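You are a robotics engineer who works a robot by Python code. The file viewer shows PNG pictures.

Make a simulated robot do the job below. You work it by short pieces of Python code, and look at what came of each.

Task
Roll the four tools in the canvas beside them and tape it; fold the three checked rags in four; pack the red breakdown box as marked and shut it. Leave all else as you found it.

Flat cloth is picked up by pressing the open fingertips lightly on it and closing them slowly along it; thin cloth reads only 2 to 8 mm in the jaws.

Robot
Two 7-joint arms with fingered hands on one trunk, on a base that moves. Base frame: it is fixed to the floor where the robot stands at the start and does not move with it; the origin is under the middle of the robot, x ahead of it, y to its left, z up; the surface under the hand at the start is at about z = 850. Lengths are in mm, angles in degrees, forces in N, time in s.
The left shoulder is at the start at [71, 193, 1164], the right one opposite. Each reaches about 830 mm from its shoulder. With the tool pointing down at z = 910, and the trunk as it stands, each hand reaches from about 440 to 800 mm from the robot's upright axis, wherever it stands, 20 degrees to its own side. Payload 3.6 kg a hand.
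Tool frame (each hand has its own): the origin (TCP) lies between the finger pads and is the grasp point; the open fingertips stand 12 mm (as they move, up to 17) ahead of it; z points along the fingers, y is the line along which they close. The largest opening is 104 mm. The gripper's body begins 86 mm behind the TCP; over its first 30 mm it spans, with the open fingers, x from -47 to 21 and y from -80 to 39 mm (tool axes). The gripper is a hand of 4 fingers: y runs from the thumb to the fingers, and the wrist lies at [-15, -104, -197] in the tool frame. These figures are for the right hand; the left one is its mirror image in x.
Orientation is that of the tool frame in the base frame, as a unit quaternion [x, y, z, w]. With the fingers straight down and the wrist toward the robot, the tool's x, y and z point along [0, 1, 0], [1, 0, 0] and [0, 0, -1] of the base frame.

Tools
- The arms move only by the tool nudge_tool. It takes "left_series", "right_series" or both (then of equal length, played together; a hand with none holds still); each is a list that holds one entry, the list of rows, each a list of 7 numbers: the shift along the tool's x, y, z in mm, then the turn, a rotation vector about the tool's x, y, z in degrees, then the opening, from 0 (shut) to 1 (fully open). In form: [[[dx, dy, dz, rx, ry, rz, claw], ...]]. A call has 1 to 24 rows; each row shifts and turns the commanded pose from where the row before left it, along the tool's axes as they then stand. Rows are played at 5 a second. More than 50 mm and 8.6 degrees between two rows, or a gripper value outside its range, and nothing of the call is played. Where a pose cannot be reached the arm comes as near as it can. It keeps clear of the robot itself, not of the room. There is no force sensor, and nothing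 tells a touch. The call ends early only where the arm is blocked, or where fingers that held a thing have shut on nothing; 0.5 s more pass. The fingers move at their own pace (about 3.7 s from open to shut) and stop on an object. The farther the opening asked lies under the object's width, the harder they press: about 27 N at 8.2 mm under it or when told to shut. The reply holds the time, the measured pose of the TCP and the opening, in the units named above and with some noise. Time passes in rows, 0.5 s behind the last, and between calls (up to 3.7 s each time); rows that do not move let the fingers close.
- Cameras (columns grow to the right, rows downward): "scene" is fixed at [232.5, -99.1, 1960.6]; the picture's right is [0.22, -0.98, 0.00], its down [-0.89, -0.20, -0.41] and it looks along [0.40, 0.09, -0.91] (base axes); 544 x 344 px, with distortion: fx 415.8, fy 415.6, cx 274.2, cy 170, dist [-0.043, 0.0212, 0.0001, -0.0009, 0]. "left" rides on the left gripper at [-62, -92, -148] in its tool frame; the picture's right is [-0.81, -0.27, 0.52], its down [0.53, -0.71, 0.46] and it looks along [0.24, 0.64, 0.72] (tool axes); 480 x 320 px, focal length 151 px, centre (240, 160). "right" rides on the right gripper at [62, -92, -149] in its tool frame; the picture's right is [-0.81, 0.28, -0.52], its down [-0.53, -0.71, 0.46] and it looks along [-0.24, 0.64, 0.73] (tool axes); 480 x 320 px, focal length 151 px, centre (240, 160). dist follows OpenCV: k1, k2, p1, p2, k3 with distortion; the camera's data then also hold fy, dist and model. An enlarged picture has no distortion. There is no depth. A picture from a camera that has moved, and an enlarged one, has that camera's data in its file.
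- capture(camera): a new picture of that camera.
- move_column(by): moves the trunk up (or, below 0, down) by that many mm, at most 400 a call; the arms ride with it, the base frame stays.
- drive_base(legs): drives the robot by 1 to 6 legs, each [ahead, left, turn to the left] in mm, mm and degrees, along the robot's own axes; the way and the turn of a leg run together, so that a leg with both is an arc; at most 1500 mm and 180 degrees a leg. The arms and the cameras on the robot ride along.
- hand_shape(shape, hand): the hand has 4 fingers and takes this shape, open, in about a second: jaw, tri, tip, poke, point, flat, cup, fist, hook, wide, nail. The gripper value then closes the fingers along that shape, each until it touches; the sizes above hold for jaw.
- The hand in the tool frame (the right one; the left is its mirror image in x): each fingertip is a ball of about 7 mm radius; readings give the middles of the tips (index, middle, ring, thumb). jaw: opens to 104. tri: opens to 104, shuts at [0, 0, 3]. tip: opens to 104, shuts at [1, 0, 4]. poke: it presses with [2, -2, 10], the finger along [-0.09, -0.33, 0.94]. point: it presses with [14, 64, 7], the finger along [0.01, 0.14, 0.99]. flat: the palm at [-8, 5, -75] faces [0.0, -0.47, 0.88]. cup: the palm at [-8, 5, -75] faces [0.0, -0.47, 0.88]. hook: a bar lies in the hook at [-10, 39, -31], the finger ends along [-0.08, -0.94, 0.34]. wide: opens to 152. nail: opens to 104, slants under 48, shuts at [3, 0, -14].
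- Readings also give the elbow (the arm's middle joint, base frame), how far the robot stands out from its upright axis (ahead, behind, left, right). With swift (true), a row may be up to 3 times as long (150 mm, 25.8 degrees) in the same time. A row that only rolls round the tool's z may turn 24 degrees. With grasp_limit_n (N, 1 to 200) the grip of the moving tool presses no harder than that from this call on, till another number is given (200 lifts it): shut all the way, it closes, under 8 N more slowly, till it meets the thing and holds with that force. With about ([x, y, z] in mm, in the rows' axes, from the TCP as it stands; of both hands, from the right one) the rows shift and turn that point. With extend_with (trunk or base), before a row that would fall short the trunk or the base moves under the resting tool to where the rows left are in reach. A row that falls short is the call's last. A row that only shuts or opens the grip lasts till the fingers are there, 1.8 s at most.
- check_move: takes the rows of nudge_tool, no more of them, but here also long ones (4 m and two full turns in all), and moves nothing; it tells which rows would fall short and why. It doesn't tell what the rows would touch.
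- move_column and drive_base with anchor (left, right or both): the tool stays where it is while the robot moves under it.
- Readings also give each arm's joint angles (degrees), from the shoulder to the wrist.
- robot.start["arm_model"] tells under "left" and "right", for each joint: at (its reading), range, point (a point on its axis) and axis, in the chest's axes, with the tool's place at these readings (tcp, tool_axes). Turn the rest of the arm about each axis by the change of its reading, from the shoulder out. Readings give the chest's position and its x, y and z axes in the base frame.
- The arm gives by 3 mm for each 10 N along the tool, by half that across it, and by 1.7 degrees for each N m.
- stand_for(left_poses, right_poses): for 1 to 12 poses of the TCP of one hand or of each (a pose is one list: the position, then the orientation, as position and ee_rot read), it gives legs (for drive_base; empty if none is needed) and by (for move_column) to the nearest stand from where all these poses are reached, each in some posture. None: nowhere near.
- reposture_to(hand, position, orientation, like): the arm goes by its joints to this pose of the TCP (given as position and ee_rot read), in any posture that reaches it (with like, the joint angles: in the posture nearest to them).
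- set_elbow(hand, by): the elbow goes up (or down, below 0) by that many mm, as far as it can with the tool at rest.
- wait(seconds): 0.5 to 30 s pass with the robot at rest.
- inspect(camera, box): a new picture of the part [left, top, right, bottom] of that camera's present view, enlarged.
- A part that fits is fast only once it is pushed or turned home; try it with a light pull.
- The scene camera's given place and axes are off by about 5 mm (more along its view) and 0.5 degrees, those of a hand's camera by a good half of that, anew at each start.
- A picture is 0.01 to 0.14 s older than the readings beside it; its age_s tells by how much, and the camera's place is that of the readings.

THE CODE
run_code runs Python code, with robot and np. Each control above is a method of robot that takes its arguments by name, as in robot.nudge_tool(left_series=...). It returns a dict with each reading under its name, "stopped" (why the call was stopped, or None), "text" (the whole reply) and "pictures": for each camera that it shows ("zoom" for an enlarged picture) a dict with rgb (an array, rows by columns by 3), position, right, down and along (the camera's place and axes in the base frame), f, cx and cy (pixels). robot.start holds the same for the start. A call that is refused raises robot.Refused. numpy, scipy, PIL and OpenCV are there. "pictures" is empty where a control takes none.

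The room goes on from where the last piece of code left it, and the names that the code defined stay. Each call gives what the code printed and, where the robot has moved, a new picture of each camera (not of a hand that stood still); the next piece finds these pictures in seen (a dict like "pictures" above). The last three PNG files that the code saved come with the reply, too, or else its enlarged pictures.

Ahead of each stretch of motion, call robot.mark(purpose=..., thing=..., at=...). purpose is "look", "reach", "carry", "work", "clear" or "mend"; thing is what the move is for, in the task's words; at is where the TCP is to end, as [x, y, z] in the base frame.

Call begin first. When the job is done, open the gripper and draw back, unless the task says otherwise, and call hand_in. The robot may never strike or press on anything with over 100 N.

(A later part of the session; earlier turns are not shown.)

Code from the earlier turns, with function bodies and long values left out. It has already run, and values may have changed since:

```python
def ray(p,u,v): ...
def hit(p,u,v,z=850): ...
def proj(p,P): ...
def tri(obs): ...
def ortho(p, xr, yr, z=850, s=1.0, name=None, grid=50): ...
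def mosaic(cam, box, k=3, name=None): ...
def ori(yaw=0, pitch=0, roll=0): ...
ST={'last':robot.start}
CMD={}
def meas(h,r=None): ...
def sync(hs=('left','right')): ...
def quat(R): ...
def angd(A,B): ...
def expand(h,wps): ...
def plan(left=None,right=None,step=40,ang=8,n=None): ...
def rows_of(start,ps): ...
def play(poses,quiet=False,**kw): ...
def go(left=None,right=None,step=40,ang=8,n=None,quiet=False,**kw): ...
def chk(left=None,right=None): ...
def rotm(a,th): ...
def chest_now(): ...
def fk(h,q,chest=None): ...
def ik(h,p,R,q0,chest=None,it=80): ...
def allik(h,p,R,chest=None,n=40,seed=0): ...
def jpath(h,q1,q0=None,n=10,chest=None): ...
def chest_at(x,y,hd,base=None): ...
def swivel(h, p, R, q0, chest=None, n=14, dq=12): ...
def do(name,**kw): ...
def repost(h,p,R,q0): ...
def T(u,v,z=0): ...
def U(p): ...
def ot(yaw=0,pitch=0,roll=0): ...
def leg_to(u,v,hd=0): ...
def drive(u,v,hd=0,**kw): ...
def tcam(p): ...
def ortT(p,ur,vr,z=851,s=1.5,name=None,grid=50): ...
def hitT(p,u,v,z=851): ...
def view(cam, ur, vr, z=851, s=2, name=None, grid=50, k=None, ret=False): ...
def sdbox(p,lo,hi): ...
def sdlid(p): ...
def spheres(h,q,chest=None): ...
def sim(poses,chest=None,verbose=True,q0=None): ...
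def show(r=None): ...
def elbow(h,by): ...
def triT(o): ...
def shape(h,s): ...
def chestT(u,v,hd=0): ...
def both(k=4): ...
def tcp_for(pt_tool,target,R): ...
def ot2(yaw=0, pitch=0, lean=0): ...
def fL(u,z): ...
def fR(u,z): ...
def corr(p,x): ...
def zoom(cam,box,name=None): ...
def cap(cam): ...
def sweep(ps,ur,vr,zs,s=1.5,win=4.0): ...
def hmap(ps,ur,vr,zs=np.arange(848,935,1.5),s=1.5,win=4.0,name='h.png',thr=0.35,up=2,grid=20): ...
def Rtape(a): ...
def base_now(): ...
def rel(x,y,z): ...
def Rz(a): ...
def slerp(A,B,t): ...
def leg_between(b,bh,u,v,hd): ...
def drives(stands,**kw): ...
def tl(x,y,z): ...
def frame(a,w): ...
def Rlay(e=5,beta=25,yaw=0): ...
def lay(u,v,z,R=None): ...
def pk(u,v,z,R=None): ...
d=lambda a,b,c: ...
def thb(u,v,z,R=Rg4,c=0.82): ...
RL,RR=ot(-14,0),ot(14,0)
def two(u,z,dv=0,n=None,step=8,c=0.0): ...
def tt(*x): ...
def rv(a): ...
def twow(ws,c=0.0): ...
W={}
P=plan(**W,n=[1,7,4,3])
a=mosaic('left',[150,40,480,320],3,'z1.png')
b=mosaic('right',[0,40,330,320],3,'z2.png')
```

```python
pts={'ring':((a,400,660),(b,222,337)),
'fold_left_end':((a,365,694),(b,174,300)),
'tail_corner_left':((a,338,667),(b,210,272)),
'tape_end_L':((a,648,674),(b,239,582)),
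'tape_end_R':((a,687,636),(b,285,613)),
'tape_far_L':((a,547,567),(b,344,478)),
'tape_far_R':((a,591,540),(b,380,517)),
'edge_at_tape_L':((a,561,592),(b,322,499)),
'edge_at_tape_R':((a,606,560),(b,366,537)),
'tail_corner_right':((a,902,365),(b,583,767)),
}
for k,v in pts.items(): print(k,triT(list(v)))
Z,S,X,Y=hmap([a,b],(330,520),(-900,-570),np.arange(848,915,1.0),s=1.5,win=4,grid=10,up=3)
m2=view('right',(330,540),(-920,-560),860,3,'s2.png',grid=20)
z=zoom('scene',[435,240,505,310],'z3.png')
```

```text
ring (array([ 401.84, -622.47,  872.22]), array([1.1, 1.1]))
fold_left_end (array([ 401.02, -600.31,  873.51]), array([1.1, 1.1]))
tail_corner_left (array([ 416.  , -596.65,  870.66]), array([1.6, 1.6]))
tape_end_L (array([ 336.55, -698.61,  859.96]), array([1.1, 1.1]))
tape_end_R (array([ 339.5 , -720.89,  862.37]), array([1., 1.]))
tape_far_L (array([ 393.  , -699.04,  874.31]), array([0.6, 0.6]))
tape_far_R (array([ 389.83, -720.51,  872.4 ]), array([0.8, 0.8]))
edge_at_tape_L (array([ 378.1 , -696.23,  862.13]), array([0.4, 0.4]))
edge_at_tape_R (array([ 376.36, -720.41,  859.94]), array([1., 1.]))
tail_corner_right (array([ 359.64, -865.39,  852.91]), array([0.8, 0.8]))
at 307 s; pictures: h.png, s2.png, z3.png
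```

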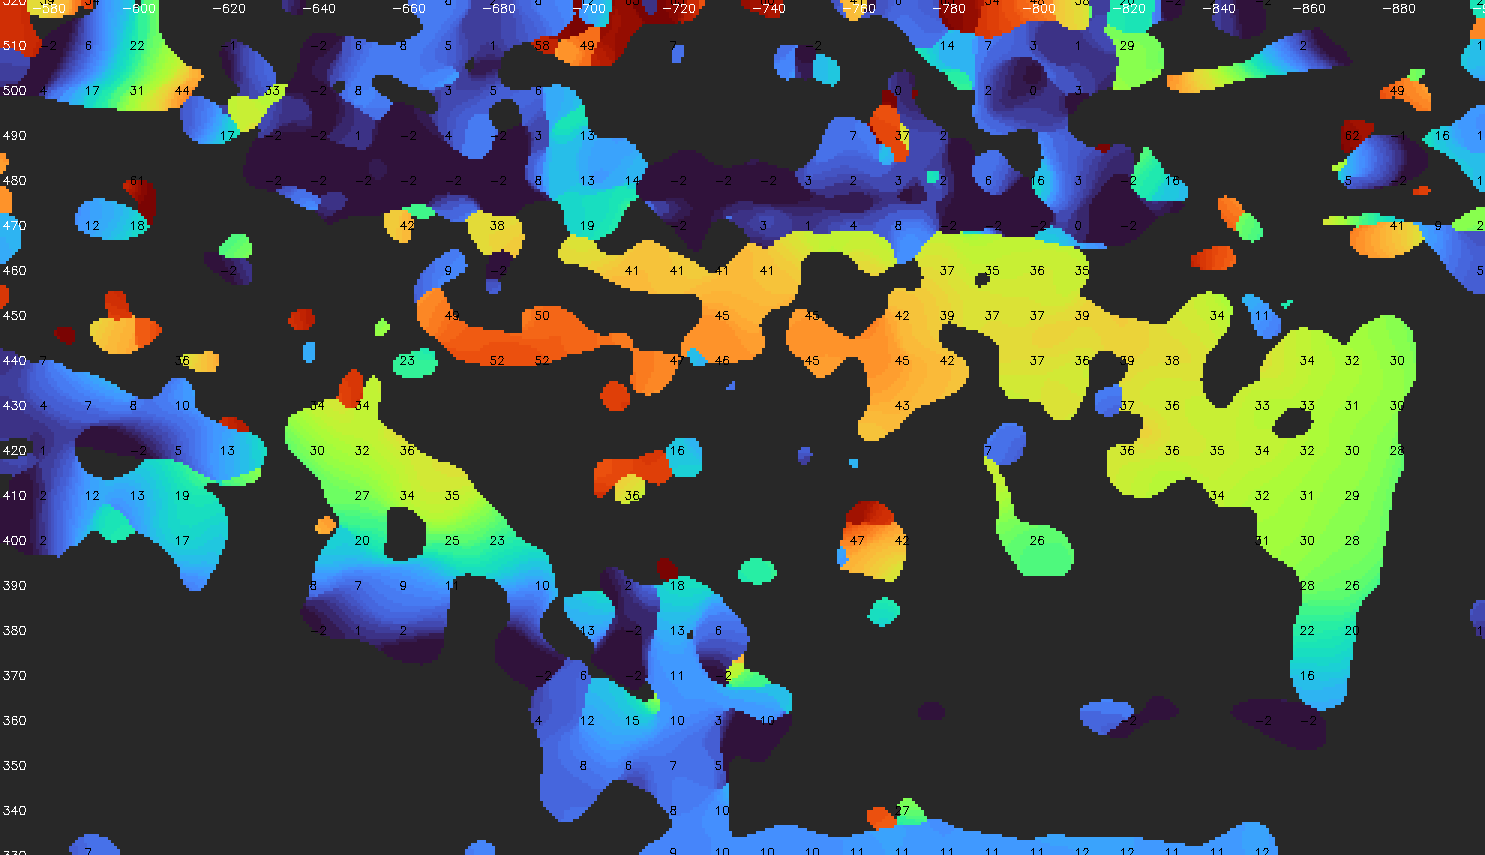

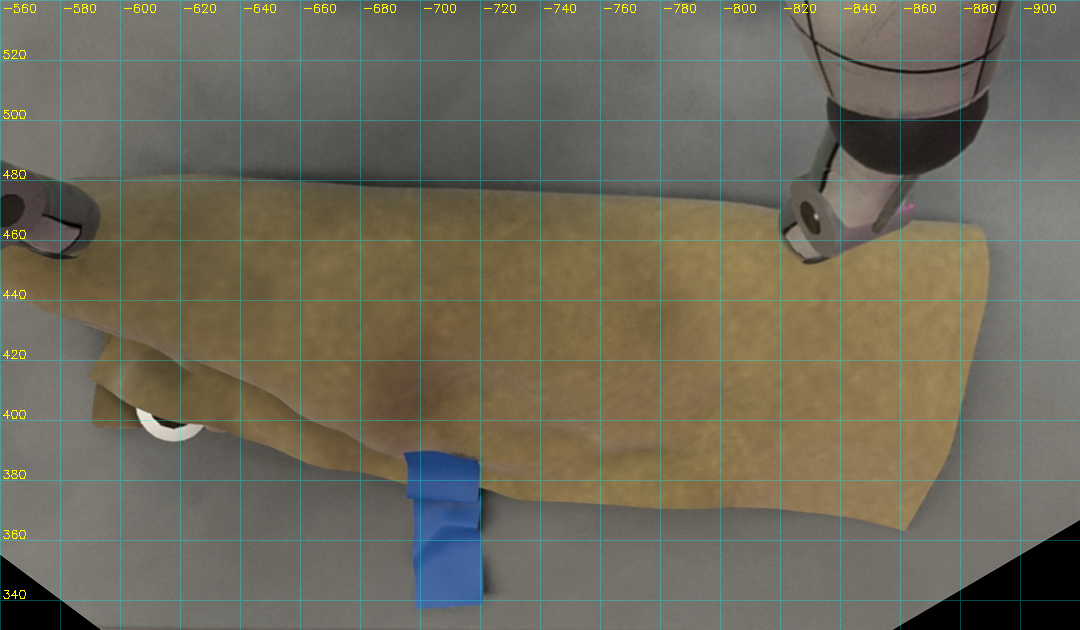

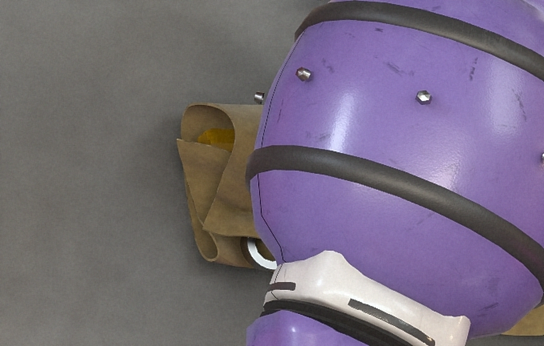

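```python
VL_,VR_=-680,-815
def twow(ws,c=0.0):
    return dict(left=[(T(w[0],VL_,w[1]),rv(w[2])@RL,w[3] if len(w)>3 else c) for w in ws],right=[(T(w[0],VR_,w[1]),rv(w[2])@RR,w[3] if len(w)>3 else c) for w in ws])
ws=[(430,935,0),(430,863,0),(435,915,0),(520,955,30),(560,945,55),(510,920,55),(470,885,45),(455,872,35)]
P=plan(**twow(ws),step=25,ang=6)
for nm,ch in (('now',None),('b1',chestT(-100,-750,0)),('b2',chestT(-140,-750,0))):
    print(nm)
    res=sim(P,chest=ch)
    for h in res: print(h,np.array([r[0] for r in res[h]]).min(0).round(),np.array([r[0] for r in res[h]]).max(0).round())
r=robot.check_move(**{h+'_series':[rows_of(CMD[h],plan(**twow(ws),step=1e9,ang=170)[h])] for h in ('left','right')});print(r['text'])
```

```text
now
left rows 29 fail None {'box': (142, 'forearm', 18), 'lid': (263, 'palm', 0), 'table': (44, 'palm', 26)} q [ 75.27  40.94 -78.08 117.72 -10.16 -45.21  63.26] elb [  63.18 -430.79  998.58]
right rows 29 fail None {'box': (357, 'cam', 18), 'lid': (407, 'palm', 0), 'table': (44, 'palm', 26)} q [  83.97   41.64  -98.07  131.12  -19.03 -104.11   92.07] elb [  364.92 -1121.69  1021.87]
arm-arm 19 10
left [ 67.  20. -89.  76. -40. -75.  21.] [112.  41. -67. 118.  81. -32.  76.]
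right [  84.   41. -103.  107.  -36. -106.   69.] [100.  48. -70. 134.  65. -90.  92.]
b1
left rows 29 fail None {'box': (84, 'forearm', 20), 'lid': (262, 'palm', 0), 'table': (44, 'palm', 26)} q [ 87.61  42.77 -92.74 118.24 -14.88 -68.12  84.49] elb [ 182.65 -368.82 1039.6 ]
right rows 29 fail None {'box': (357, 'cam', 18), 'lid': (407, 'palm', 0), 'table': (44, 'palm', 26)} q [ 77.14  40.66 -80.35 117.66 -15.81 -66.65  75.22] elb [  163.33 -1125.85  1003.14]
arm-arm 19 21
left [ 85.  31. -93.  80. -38. -75.  37.] [112.  43. -84. 118.  78. -59.  93.]
right [ 75.  23. -81.  77. -40. -83.  38.] [105.  41. -72. 118.  68. -55.  85.]
b2
left rows 29 fail None {'box': (107, 'forearm', 20), 'lid': (263, 'palm', 0), 'table': (44, 'palm', 26)} q [ 87.61  40.29 -88.86 110.11 -12.27 -61.8   82.17] elb [ 150.53 -379.78 1037.23]
right rows 29 fail None {'box': (357, 'cam', 18), 'lid': (407, 'palm', 0), 'table': (44, 'palm', 26)} q [ 77.83  37.76 -76.66 109.53 -13.01 -60.69  72.55] elb [  133.09 -1113.03  1001.36]
arm-arm 19 25
left [ 85.  25. -91.  65. -38. -74.  28.] [112.  40. -83. 110.  79. -52.  93.]
right [ 75.  17. -78.  62. -39. -80.  29.] [107.  38. -72. 110.  69. -48.  84.]
every row is in reach
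left fingertips at the last pose, as now bent (base frame): [[586.0, -613.0, 889.0], [587.0, -597.0, 891.0], [585.0, -581.0, 897.0], [522.0, -598.0, 848.0]]
right fingertips at the last pose, as now bent (base frame): [[602.0, -720.0, 889.0], [607.0, -735.0, 891.0], [612.0, -751.0, 897.0], [545.0, -753.0, 847.0]]
at 307 s; pictures: scene
```

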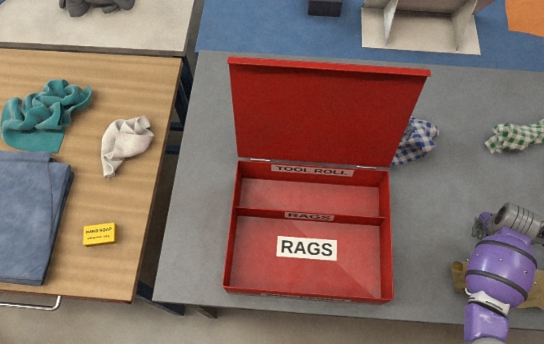

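```python
robot.mark(purpose='mend',thing='tool roll',at=list(T(429,VL_,869)))
Lw=[(T(470,-668,945),rv(-12)@RL,0.8),(T(429,VL_,925),RL,1.0),(T(429,VL_,869),RL,1.0)]
Rw=[(T(466,-808,945),rv(-12)@RR,0.8),(T(422,VR_,925),RR,1.0),(T(422,VR_,869),RR,1.0)]
P=plan(left=Lw,right=Rw,n=[3,4,4]);sim(P);play(P,grasp_limit_n=14)
a=mosaic('left',[150,40,480,320],3,'z1.png');b=mosaic('right',[0,40,330,320],3,'z2.png')
```

```text
left rows 11 fail None {'box': (153, 'forearm', 10), 'lid': (260, 'palm', 0), 'table': (51, 'palm', 10)} q [101.35  35.65 -88.69 110.86  48.01 -59.39  47.  ] elb [ 136.19 -427.53 1089.65]
right rows 11 fail None {'box': (362, 'cam', 10), 'lid': (406, 'palm', 0), 'table': (51, 'palm', 10)} q [ 91.33  46.65 -83.02 131.96  30.82 -93.31  90.  ] elb [  377.73 -1139.47  1064.08]
arm-arm 20 6
left uv [ 430.41 -679.6   868.7 ] err [ 1.41  0.4  -0.3 ] 0.2 w 102.9 q [102  35 -89 110  48 -59  47] elb [ 137.49 -428.38 1091.  ]
right uv [ 423.15 -816.56  868.3 ] err [ 1.15 -1.56 -0.7 ] 0.3 w 104.0 q [ 91  47 -82 132  30 -93  90] elb [  375.45 -1141.98  1063.  ]
t 310.0 base [ -33.67 -875.31] 22.5 chest [  13.61 -856.97 1176.9 ] stopped None
at 310 s; pictures: scene, right, left, z1.png, z2.png
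```

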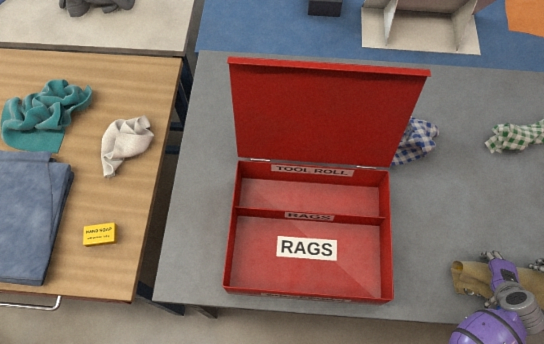

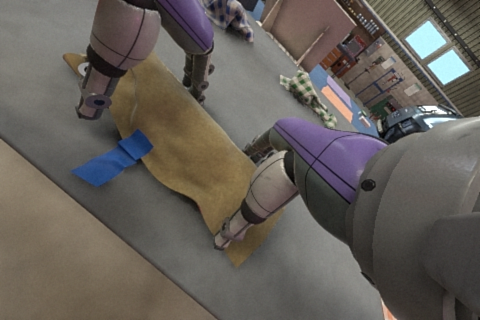

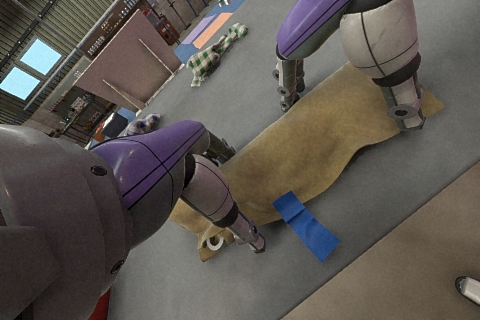

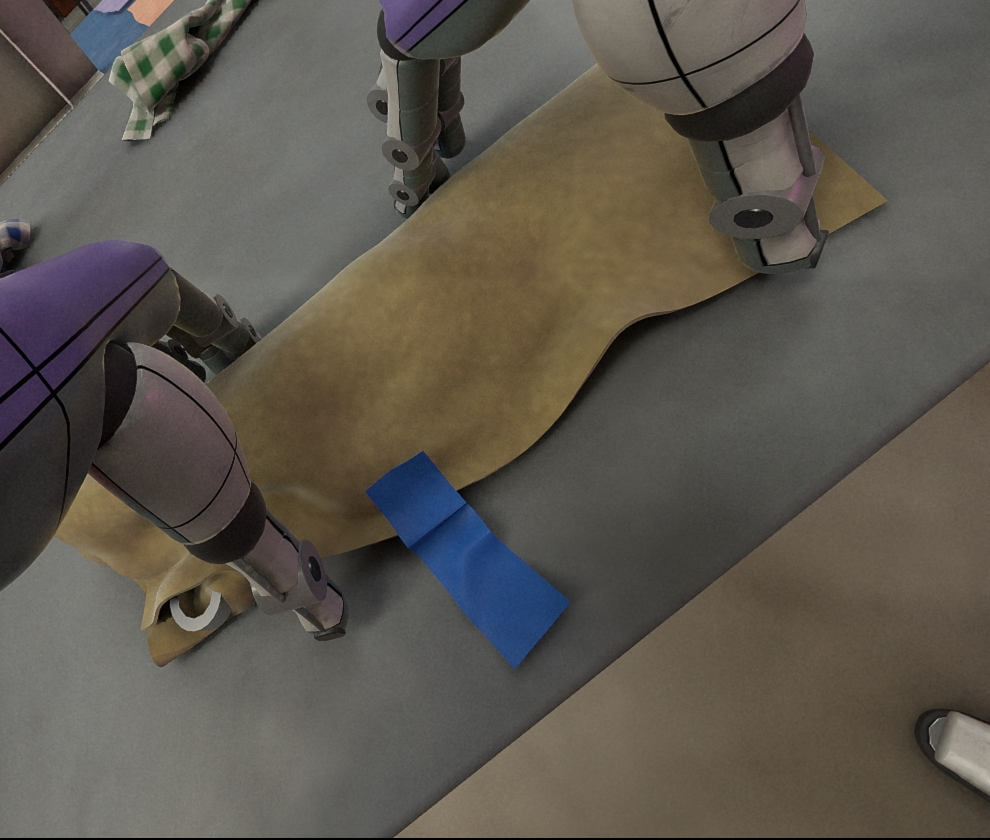

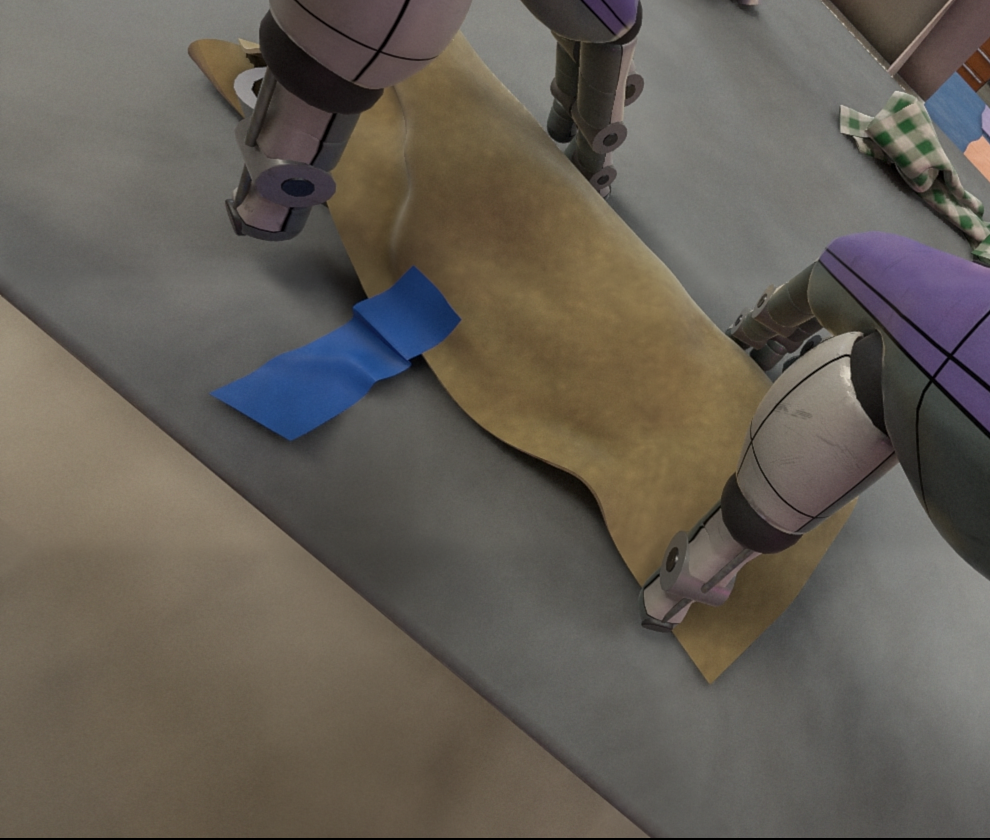

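```python
pts={'ring':((a,197,622),(b,243,95)),
'fold_left_end':((a,160,666),(b,189,48)),
'tape_end_L':((a,516,667),(b,210,395)),
'tape_end_R':((a,570,602),(b,291,440)),
'tape_far_L':((a,366,491),(b,414,266)),
'tape_far_R':((a,423,452),(b,461,319)),
'edge_at_tape_L':((a,398,537),(b,367,299)),
'edge_at_tape_R':((a,458,489),(b,422,355)),
'kink':((a,625,325),(b,588,482)),
'tail_corner_right':((a,887,202),(b,710,684)),
}
for k,v in pts.items(): print(k,triT(list(v)))
Z,S,X,Y=hmap([a,b],(330,500),(-900,-590),np.arange(848,915,1.0),s=1.5,win=5,grid=10,up=3)
z=zoom('scene',[435,240,515,320],'z3.png')
```

```text
ring (array([ 397.78, -618.52,  865.83]), array([0.1, 0.1]))
fold_left_end (array([ 396.27, -597.2 ,  865.23]), array([1.3, 1.3]))
tape_end_L (array([ 332.59, -699.18,  856.51]), array([0.8, 0.8]))
tape_end_R (array([ 335.78, -721.69,  859.88]), array([1., 1.]))
tape_far_L (array([ 390.26, -698.86,  871.11]), array([0.7, 0.7]))
tape_far_R (array([ 387.52, -721.51,  870.81]), array([0.9, 0.9]))
edge_at_tape_L (array([ 376.2 , -696.32,  860.53]), array([0.9, 0.9]))
edge_at_tape_R (array([ 374.46, -721.36,  861.57]), array([0.6, 0.6]))
kink (array([ 373.3 , -787.13,  876.76]), array([0.7, 0.7]))
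tail_corner_right (array([ 358.21, -861.89,  857.36]), array([0.7, 0.7]))
at 310 s; pictures: h.png, z3.png
```

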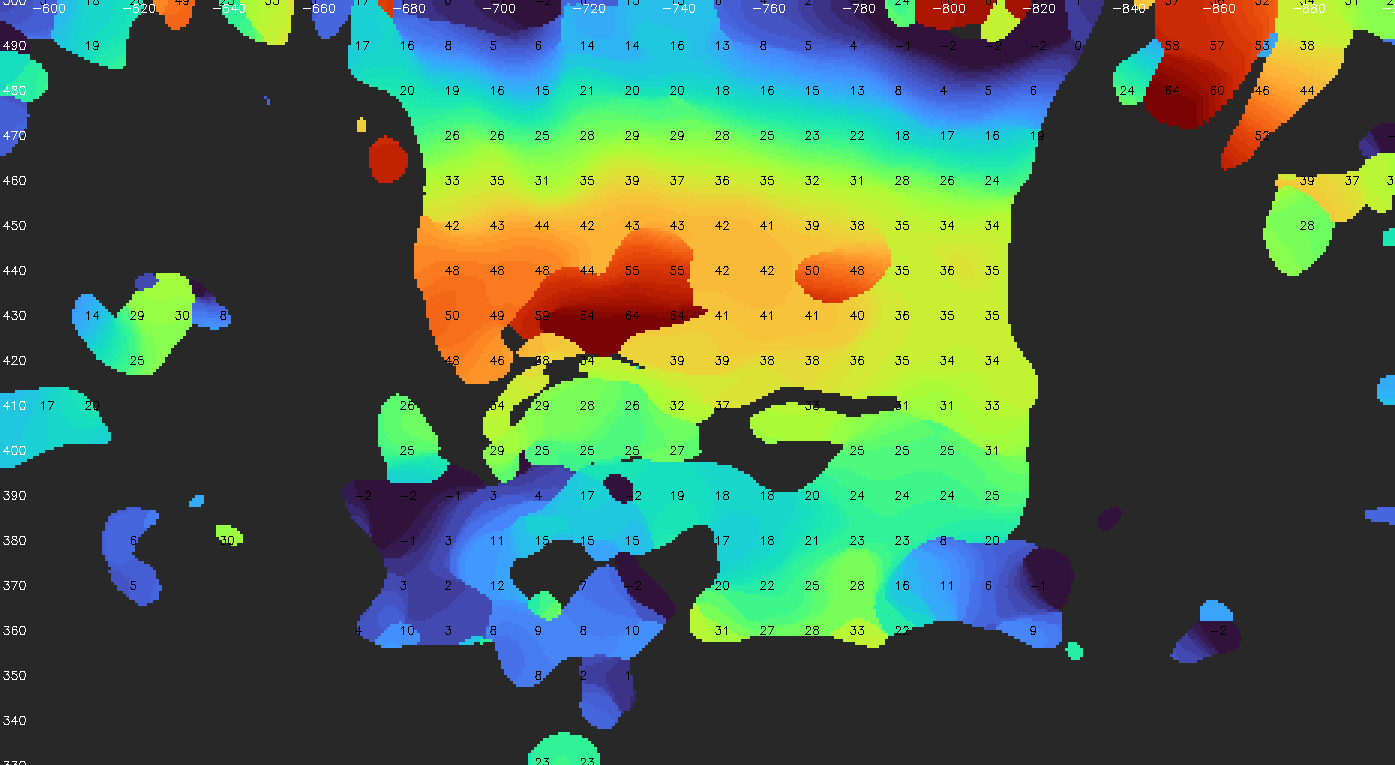

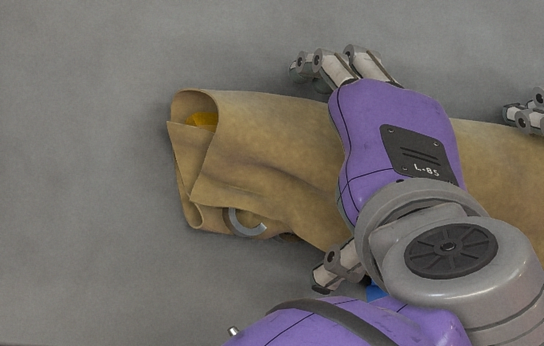

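```python
Lw=[(T(429,VL_,871),RL,0.85),(T(418,VL_,870),RL,0.3)]
Rw=[(T(423,VR_,871),RR,0.85),(T(418,VR_,870),RR,0.2)]
P=plan(left=Lw,right=Rw,n=[3,11]);play(P,grasp_limit_n=14)
for h in ('left','right'): print(ST['last'][h+'_fingertips'])
a=mosaic('left',[150,40,480,320],3,'z1.png');b=mosaic('right',[0,40,330,320],3,'z2.png');z=zoom('scene',[435,240,515,320],'z3.png')
```

```text
left uv [ 419.37 -679.05  872.4 ] err [1.37 0.95 2.4 ] 0.4 w 60.7 q [102  37 -89 113  47 -60  48] elb [ 130.28 -423.24 1091.  ]
right uv [ 419.53 -817.12  871.1 ] err [ 1.53 -2.12  1.1 ] 0.3 w 46.4 q [ 91  47 -82 133  30 -94  90] elb [  375.45 -1141.98  1063.  ]
t 313.9 base [ -33.67 -875.31] 22.5 chest [  13.28 -857.12 1176.9 ] stopped None
[[-6.0, 37.4, 4.4], [10.8, 41.3, 4.4], [27.8, 35.1, 0.7], [-1.0, -36.4, 3.3]]
[[6.1, 34.4, 4.3], [-11.0, 31.6, 3.2], [-27.9, 28.1, 0.0], [-0.6, -27.2, 3.3]]
at 322 s; pictures: scene, right, left, z1.png, z2.png, z3.png
```

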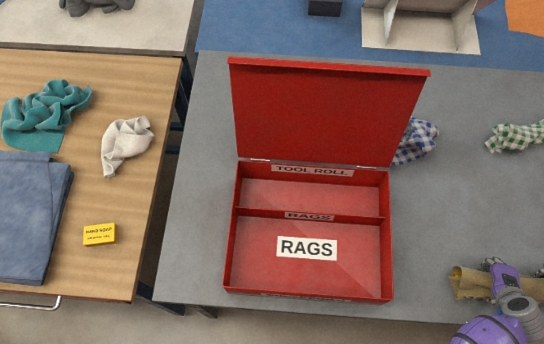

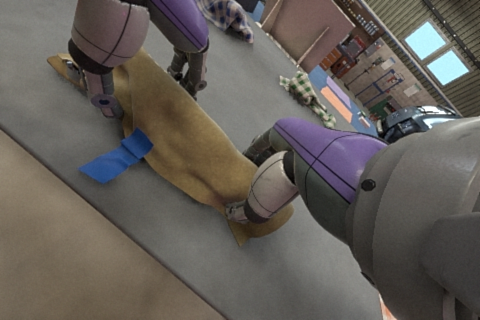

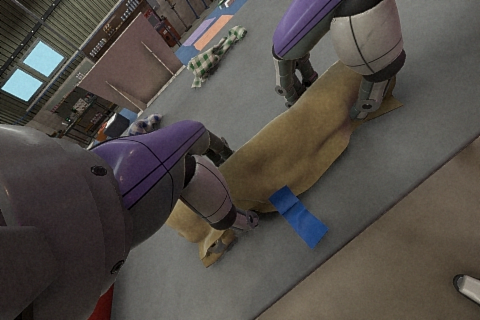

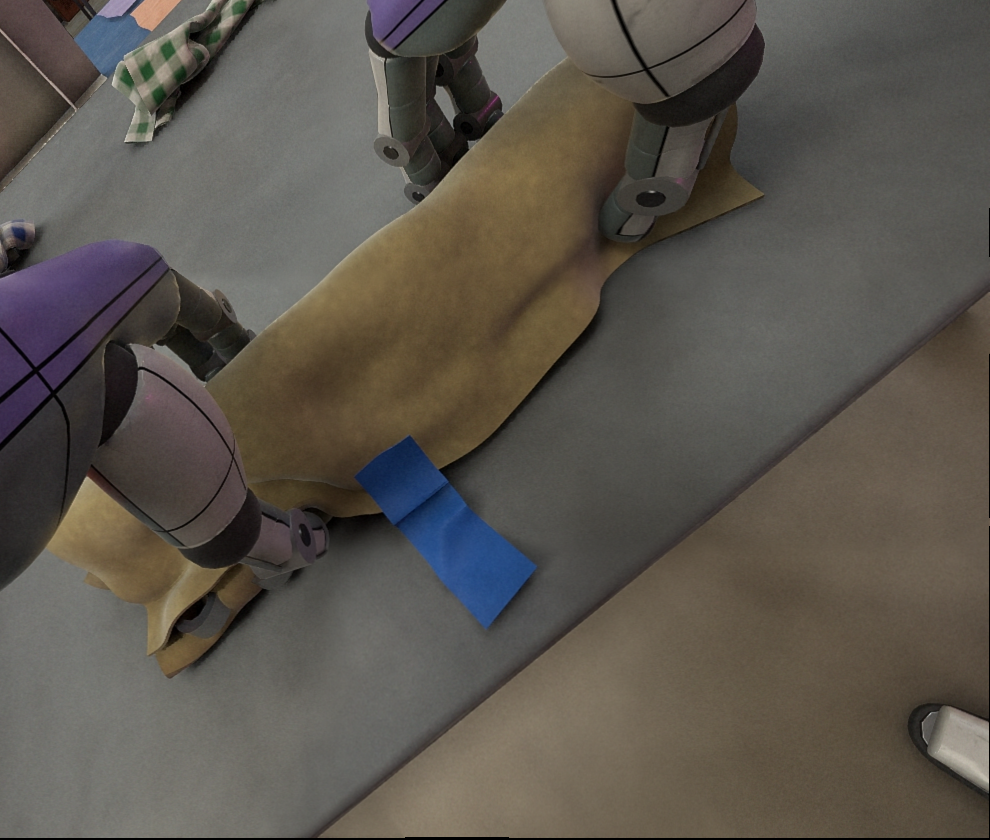

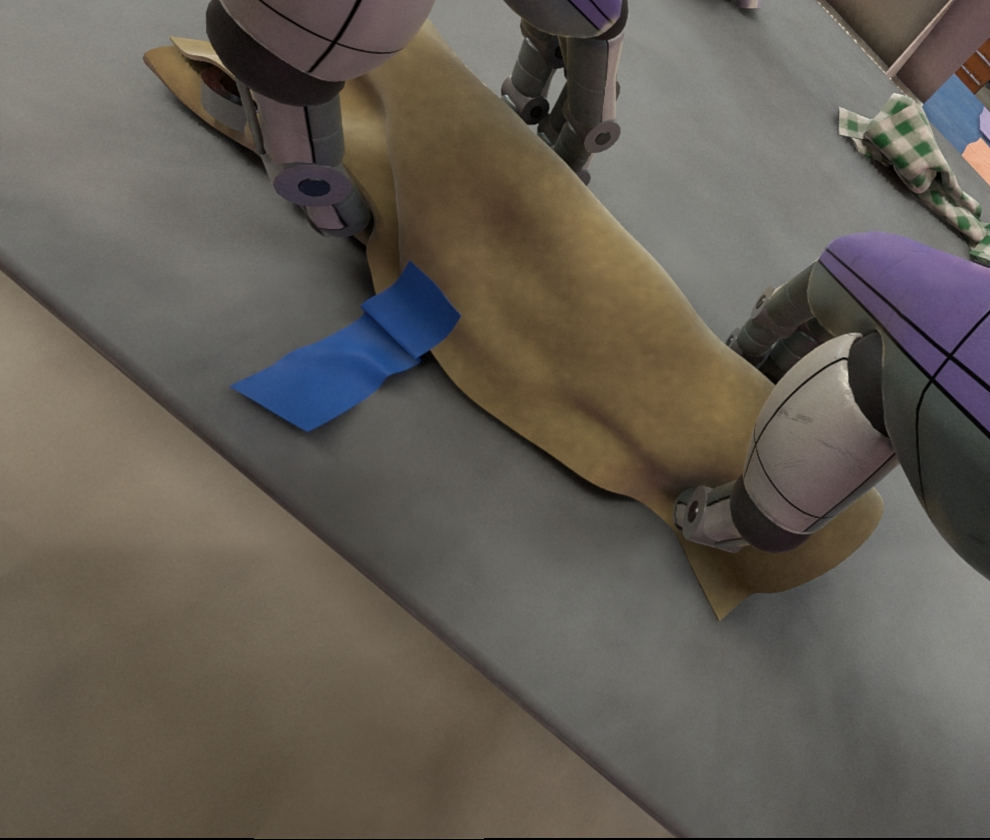

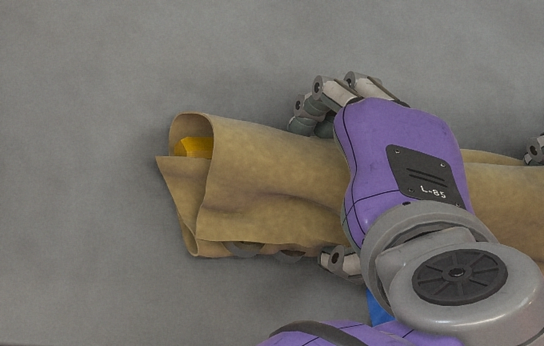

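```python
Lw=[(T(419,VL_,872),RL,0.0),(T(419,VL_,886),RL,0.0)]
Rw=[(T(419,VR_,872),RR,0.0),(T(419,VR_,886),RR,0.0)]
P=plan(left=Lw,right=Rw,n=[1,11]);play(P,grasp_limit_n=16)
for h in ('left','right'): print(ST['last'][h+'_fingertips'])
a=mosaic('left',[150,40,480,320],3,'z1.png');b=mosaic('right',[0,40,330,320],3,'z2.png');z=zoom('scene',[435,240,515,320],'z3.png')
```

```text
left uv [ 419.3  -678.23  887.2 ] err [0.3  1.77 1.2 ] 0.2 w 32.5 q [103  37 -88 114  50 -62  47] elb [ 131.46 -421.4  1098.  ]
right uv [ 419.95 -816.98  884.9 ] err [ 0.95 -1.98 -1.1 ] 0.2 w 14.9 q [ 93  47 -82 134  33 -95  90] elb [  379.71 -1140.6   1072.  ]
t 329.5 base [ -33.67 -875.31] 22.5 chest [  13.51 -856.96 1176.7 ] stopped None
[[-5.5, 17.7, 3.2], [10.9, 26.1, 2.8], [26.6, 22.5, 0.0], [-0.7, -14.5, 0.2]]
[[5.9, 13.7, 3.0], [-11.0, 13.0, 2.3], [-27.8, 12.1, 0.4], [0.9, -2.9, 0.2]]
at 331 s; pictures: scene, right, left, z1.png, z2.png, z3.png
```

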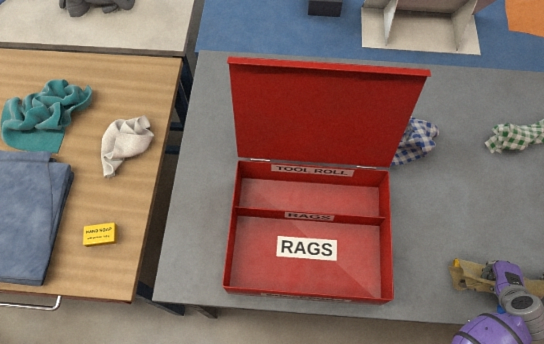

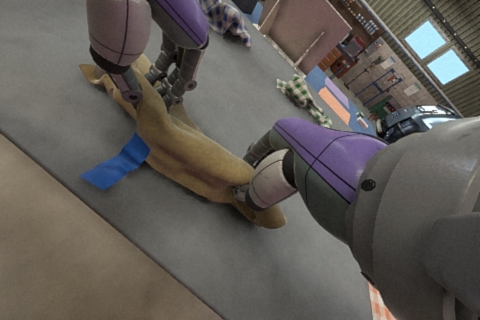

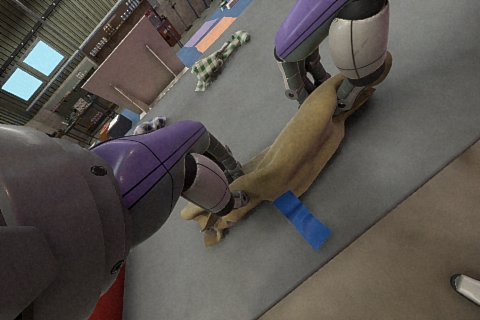

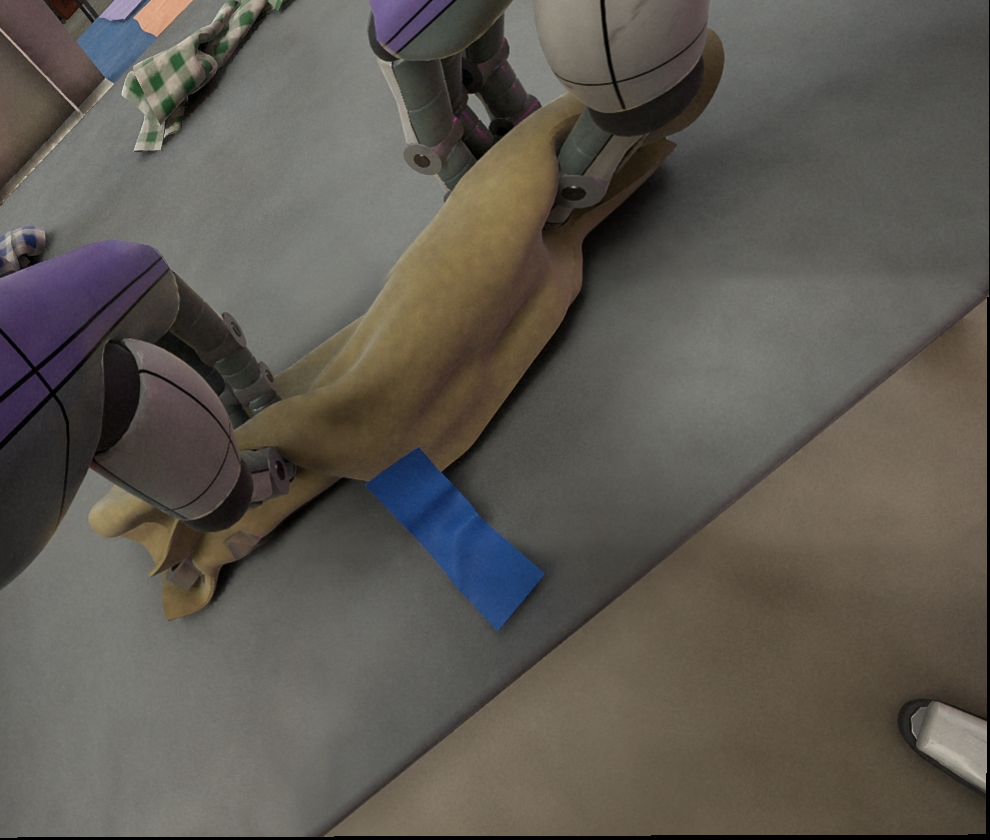

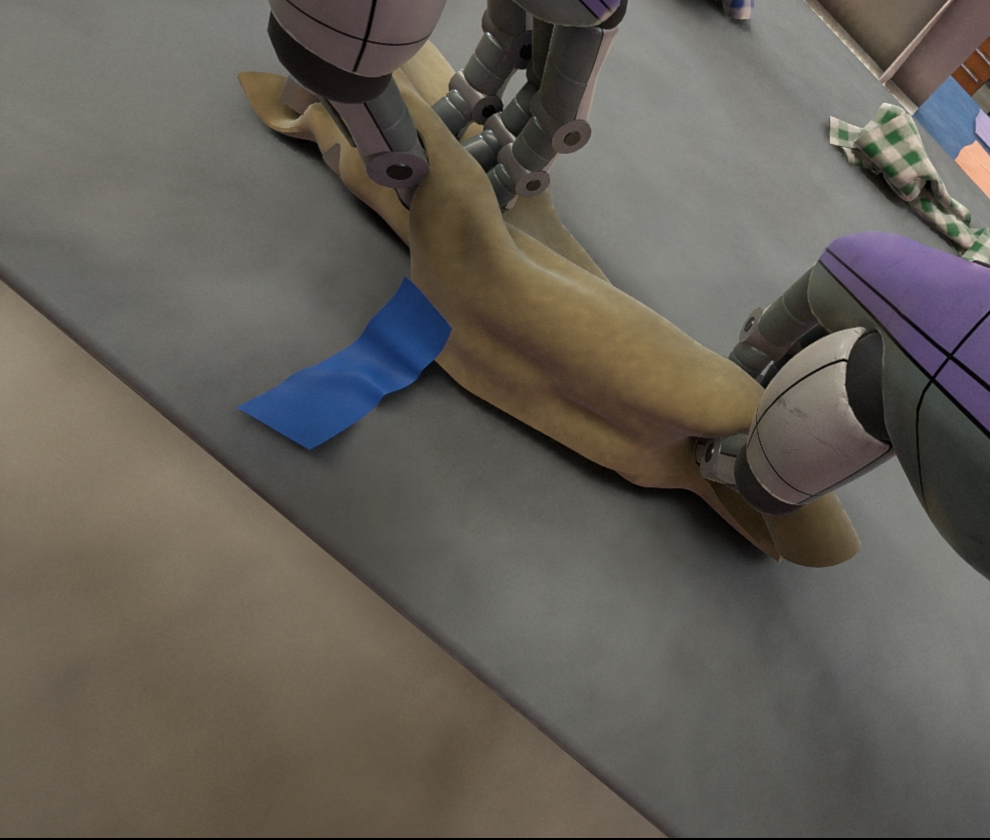

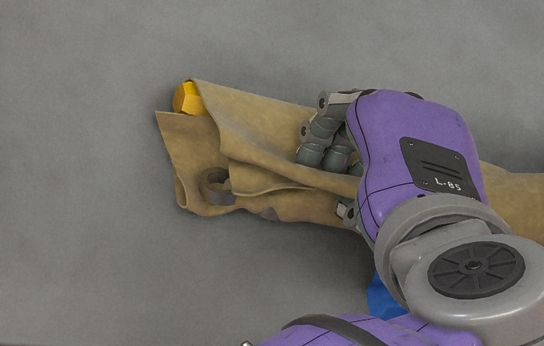

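```python
pts={'tape_end_L':((a,498,629),(b,238,408)),'tape_end_R':((a,544,574),(b,311,449)),'tape_far_L':((a,366,484),(b,407,277)),'tape_far_R':((a,418,448),(b,451,329))}
for k,v in pts.items(): print(k,triT(list(v)))
P=plan(left=[(T(417,VL_,906),RL,0.0)],right=[(T(417,VR_,906),RR,0.0)],n=[8]);play(P,grasp_limit_n=18)
for h in ('left','right'): print(ST['last'][h+'_fingertips'])
a=mosaic('left',[150,40,480,320],3,'z1.png');b=mosaic('right',[0,40,330,320],3,'z2.png');z=zoom('scene',[435,240,515,320],'z3.png')
```

```text
tape_end_L (array([ 332.42, -698.65,  856.07]), array([1., 1.]))
tape_end_R (array([ 335.66, -721.04,  857.79]), array([1.2, 1.2]))
tape_far_L (array([ 386.02, -697.68,  879.56]), array([1., 1.]))
tape_far_R (array([ 383.35, -720.05,  878.63]), array([0.8, 0.8]))
left uv [ 418.68 -679.65  906.5 ] err [1.68 0.35 0.5 ] 0.2 w 6.1 q [105  37 -86 115  52 -64  47] elb [ 132.6  -420.56 1107.  ]
right uv [ 418.47 -816.76  905.7 ] err [ 1.47 -1.76 -0.3 ] 0.2 w 7.6 q [ 95  47 -80 135  37 -97  90] elb [  383.12 -1138.09  1080.  ]
t 333.2 base [ -33.67 -875.31] 22.5 chest [  13.7  -856.98 1176.7 ] stopped None
[[-6.4, 10.5, 4.4], [10.7, 9.6, 2.7], [28.1, 5.8, -0.2], [-0.5, -2.6, 0.5]]
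[[5.5, 13.2, 4.8], [-10.8, 12.3, 3.3], [-27.9, 7.6, 0.0], [0.6, -2.8, 0.7]]
at 333 s; pictures: scene, right, left, z1.png, z2.png, z3.png
```

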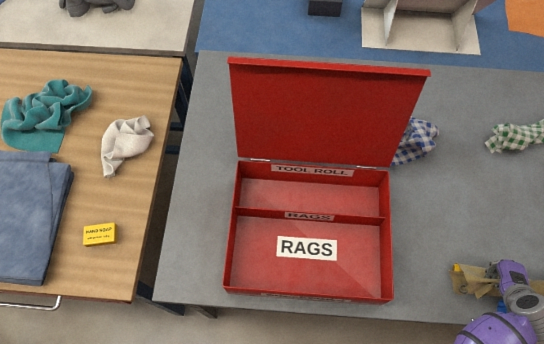

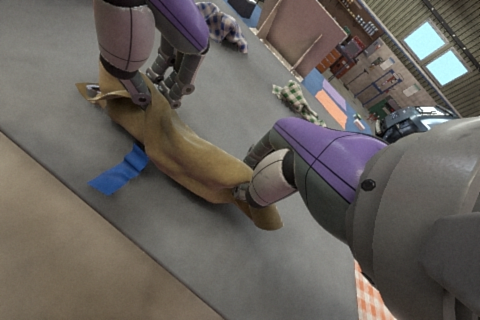

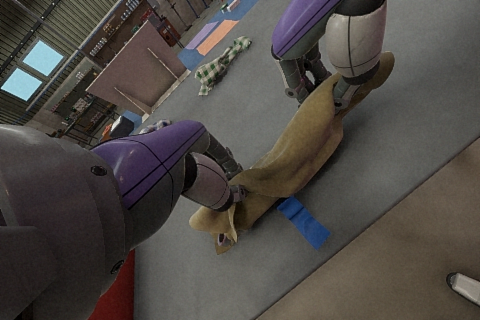

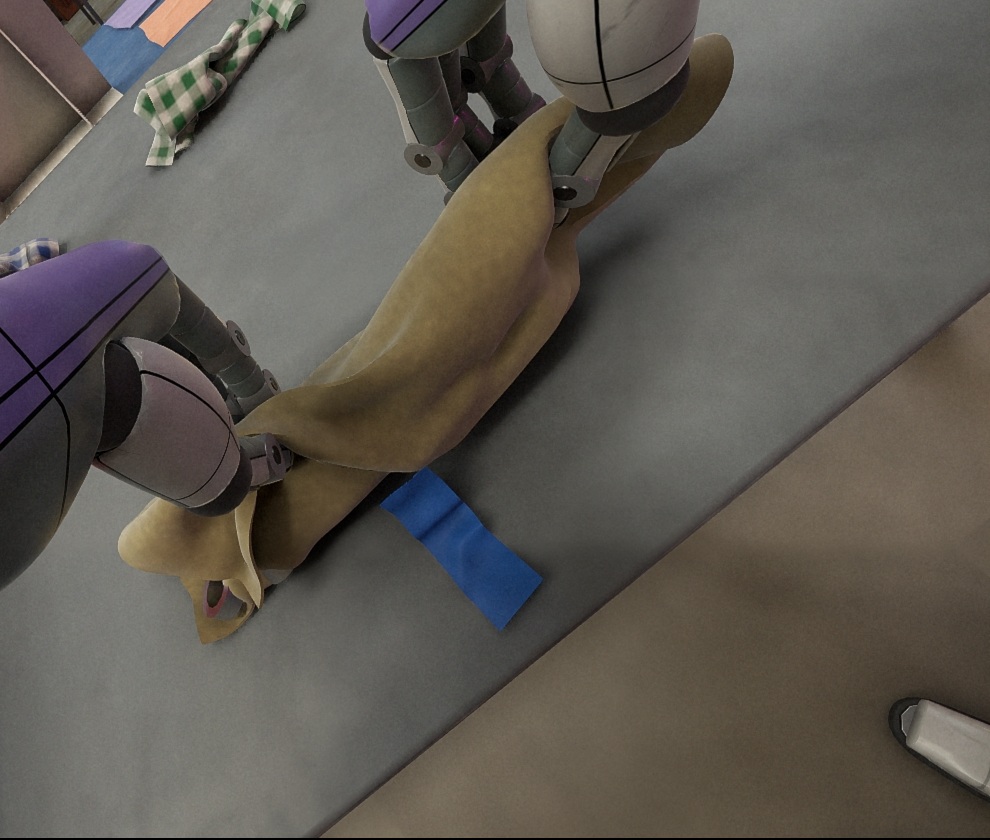

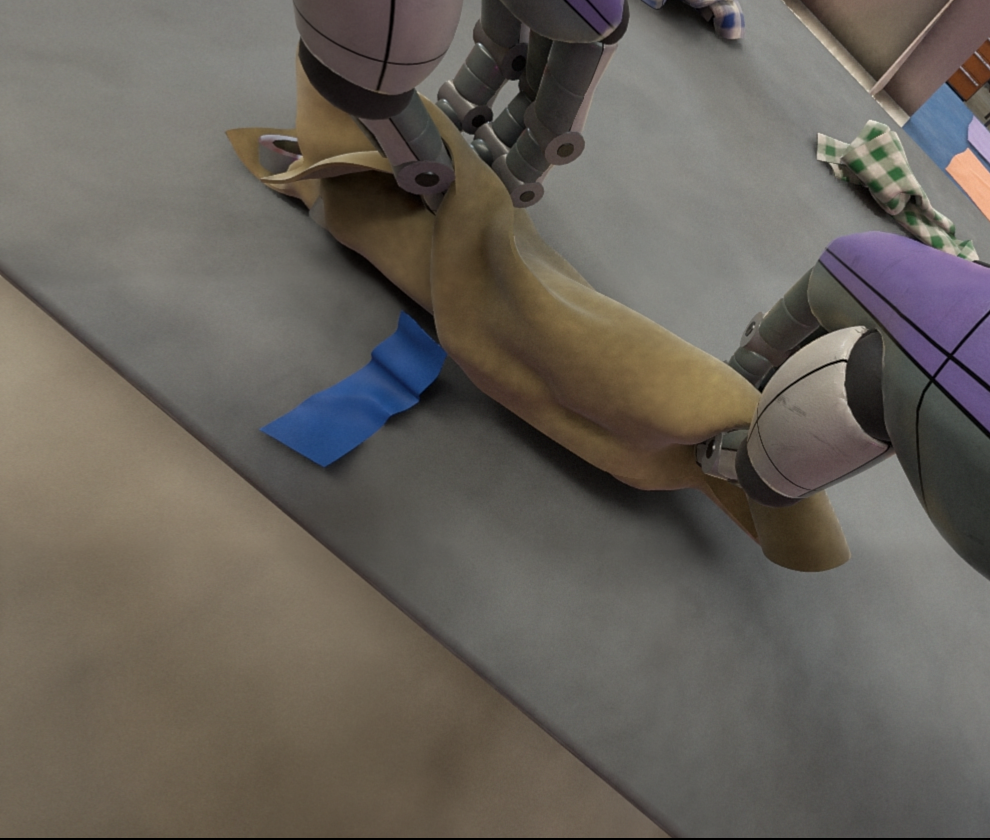

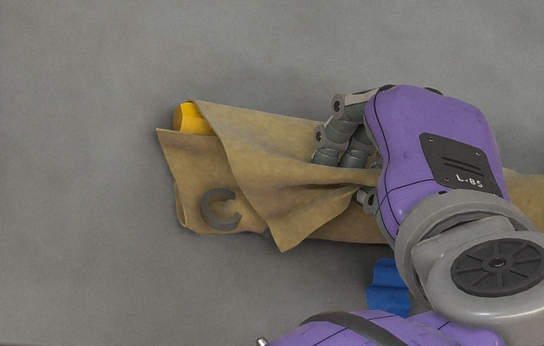

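```python
a=mosaic('left',[255,175,345,265],6,'z1.png');b=mosaic('right',[75,125,165,215],6,'z2.png');z=zoom('scene',[470,265,520,305],'z3.png')
```

```text
at 333 s; pictures: z1.png, z2.png, z3.png
```

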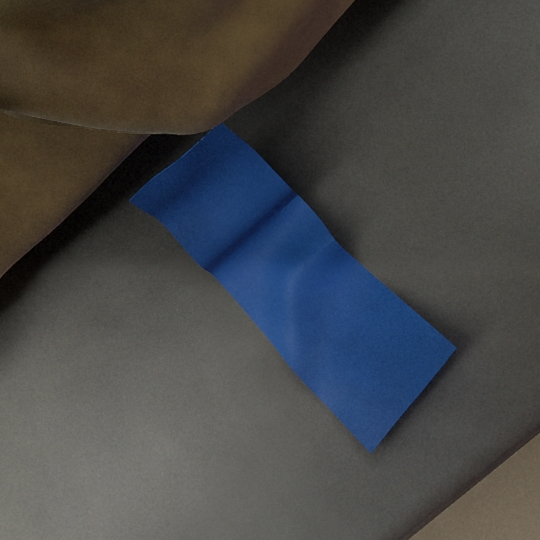

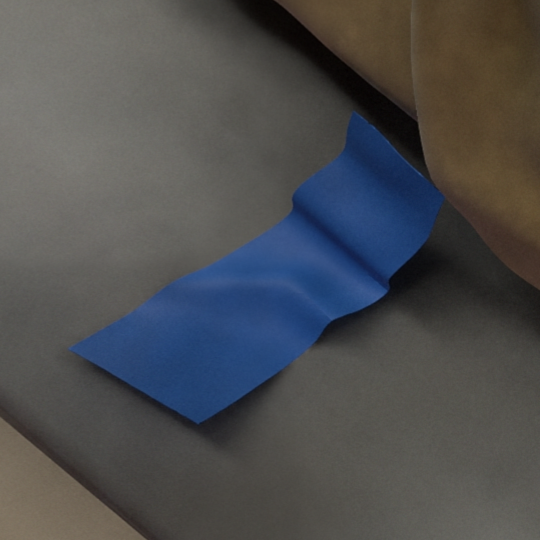

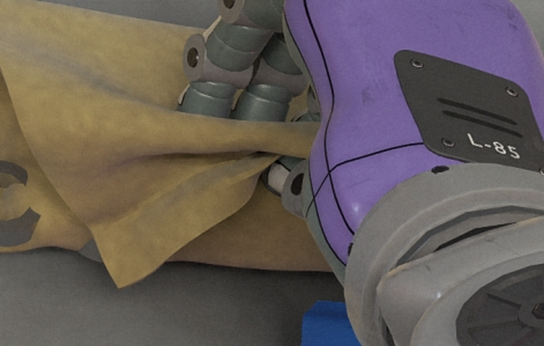

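```python
pts={'end_L':((a,372,452),(b,69,350)),'end_R':((a,456,349),(b,198,423)),'far_L':((a,130,202),(b,353,112),(z,316,301)),'far_R':((a,222,124),(b,444,199)),
'pleat_L':((a,205,268),(b,293,200)),'pleat_R':((a,299,196),(b,387,290)),'kink_R':((a,334,240),(b,330,321))}
for k,v in pts.items(): print(k,triT(list(v)))
Z,S,X,Y=hmap([a,b],(320,400),(-740,-680),np.arange(846,885,0.5),s=4,win=2.5,grid=5,up=3,thr=0.3)
```

```text
end_L (array([ 332.21, -698.57,  856.69]), array([0.9, 0.9]))
end_R (array([ 335.37, -721.33,  859.84]), array([1., 1.]))
far_L (array([ 385.47, -694.73,  875.13]), array([1.3, 0.7, 0.8]))
far_R (array([ 382.6 , -718.98,  879.56]), array([0.8, 0.8]))
pleat_L (array([ 371.14, -696.67,  859.87]), array([0.8, 0.8]))
pleat_R (array([ 370.53, -720.23,  857.72]), array([1., 1.]))
kink_R (array([ 360.15, -719.18,  858.35]), array([0.8, 0.8]))
at 333 s; pictures: h.png
```

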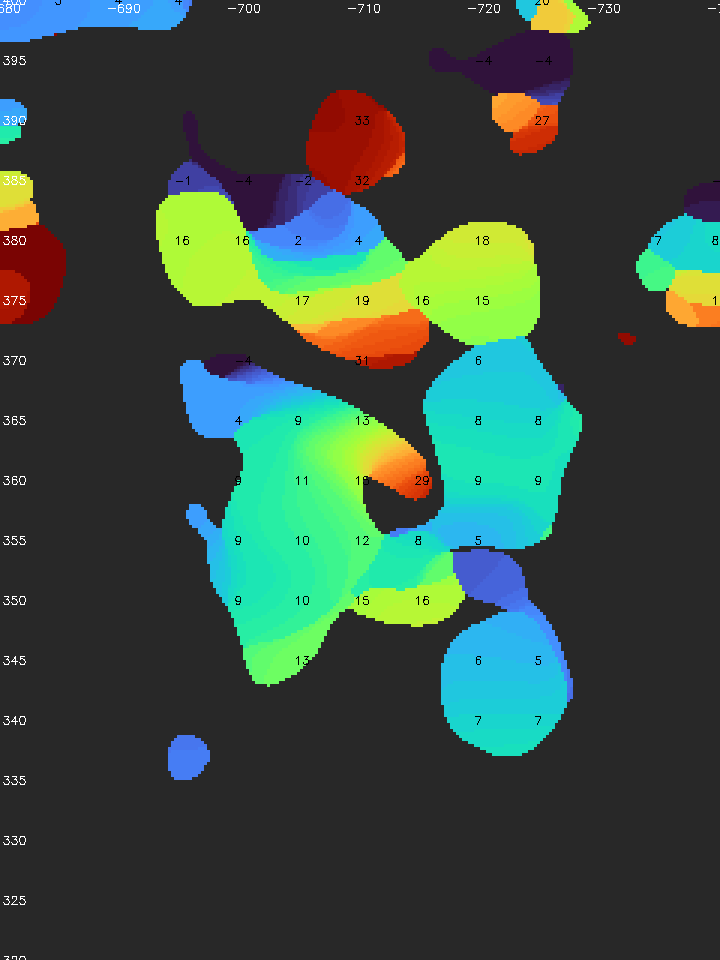

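```python
robot.mark(purpose='mend',thing='canvas',at=list(T(455,VL_,915)))
Lw=[(T(450,VL_,912),RL,0.0),(T(452,VL_,912),RL,0.0),(T(470,VL_+3,935),RL,0.0)]
Rw=[(T(428,VR_,884),RR,0.0),(T(428,VR_,884),RR,0.45),(T(432,VR_-12,940),RR,0.55)]
P=plan(left=Lw,right=Rw,n=[5,7,5]);sim(P);play(P)
a=mosaic('left',[150,40,480,320],3,'z1.png');b=mosaic('right',[0,40,330,320],3,'z2.png');z=zoom('scene',[435,240,515,320],'z3.png')
```

```text
left rows 17 fail None {'box': (163, 'forearm', 4), 'lid': (301, 'palm', 16), 'table': (89, 'palm', 0)} q [108.72  31.38 -84.37 103.31  59.41 -62.74  40.12] elb [ 161.46 -439.02 1123.65]
right rows 17 fail None {'box': (364, 'cam', 11), 'lid': (454, 'palm', 4), 'table': (66, 'palm', 11)} q [ 99.01  49.57 -75.79 135.25  43.44 -97.7   86.44] elb [  384.44 -1149.63  1100.37]
arm-arm 20 0
left uv [ 471.29 -676.18  935.  ] err [1.29 0.82 0.  ] 0.2 w 6.1 q [109  31 -85 103  60 -63  40] elb [ 162.15 -439.19 1125.  ]
right uv [ 432.64 -828.71  940.  ] err [ 0.64 -1.71  0.  ] 0.3 w 56.9 q [ 99  50 -76 135  44 -98  87] elb [  384.15 -1151.39  1100.  ]
t 339.0 base [ -33.67 -875.31] 22.5 chest [  13.8 -857.  1176. ] stopped None
at 339 s; pictures: scene, right, left, z1.png, z2.png, z3.png
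```

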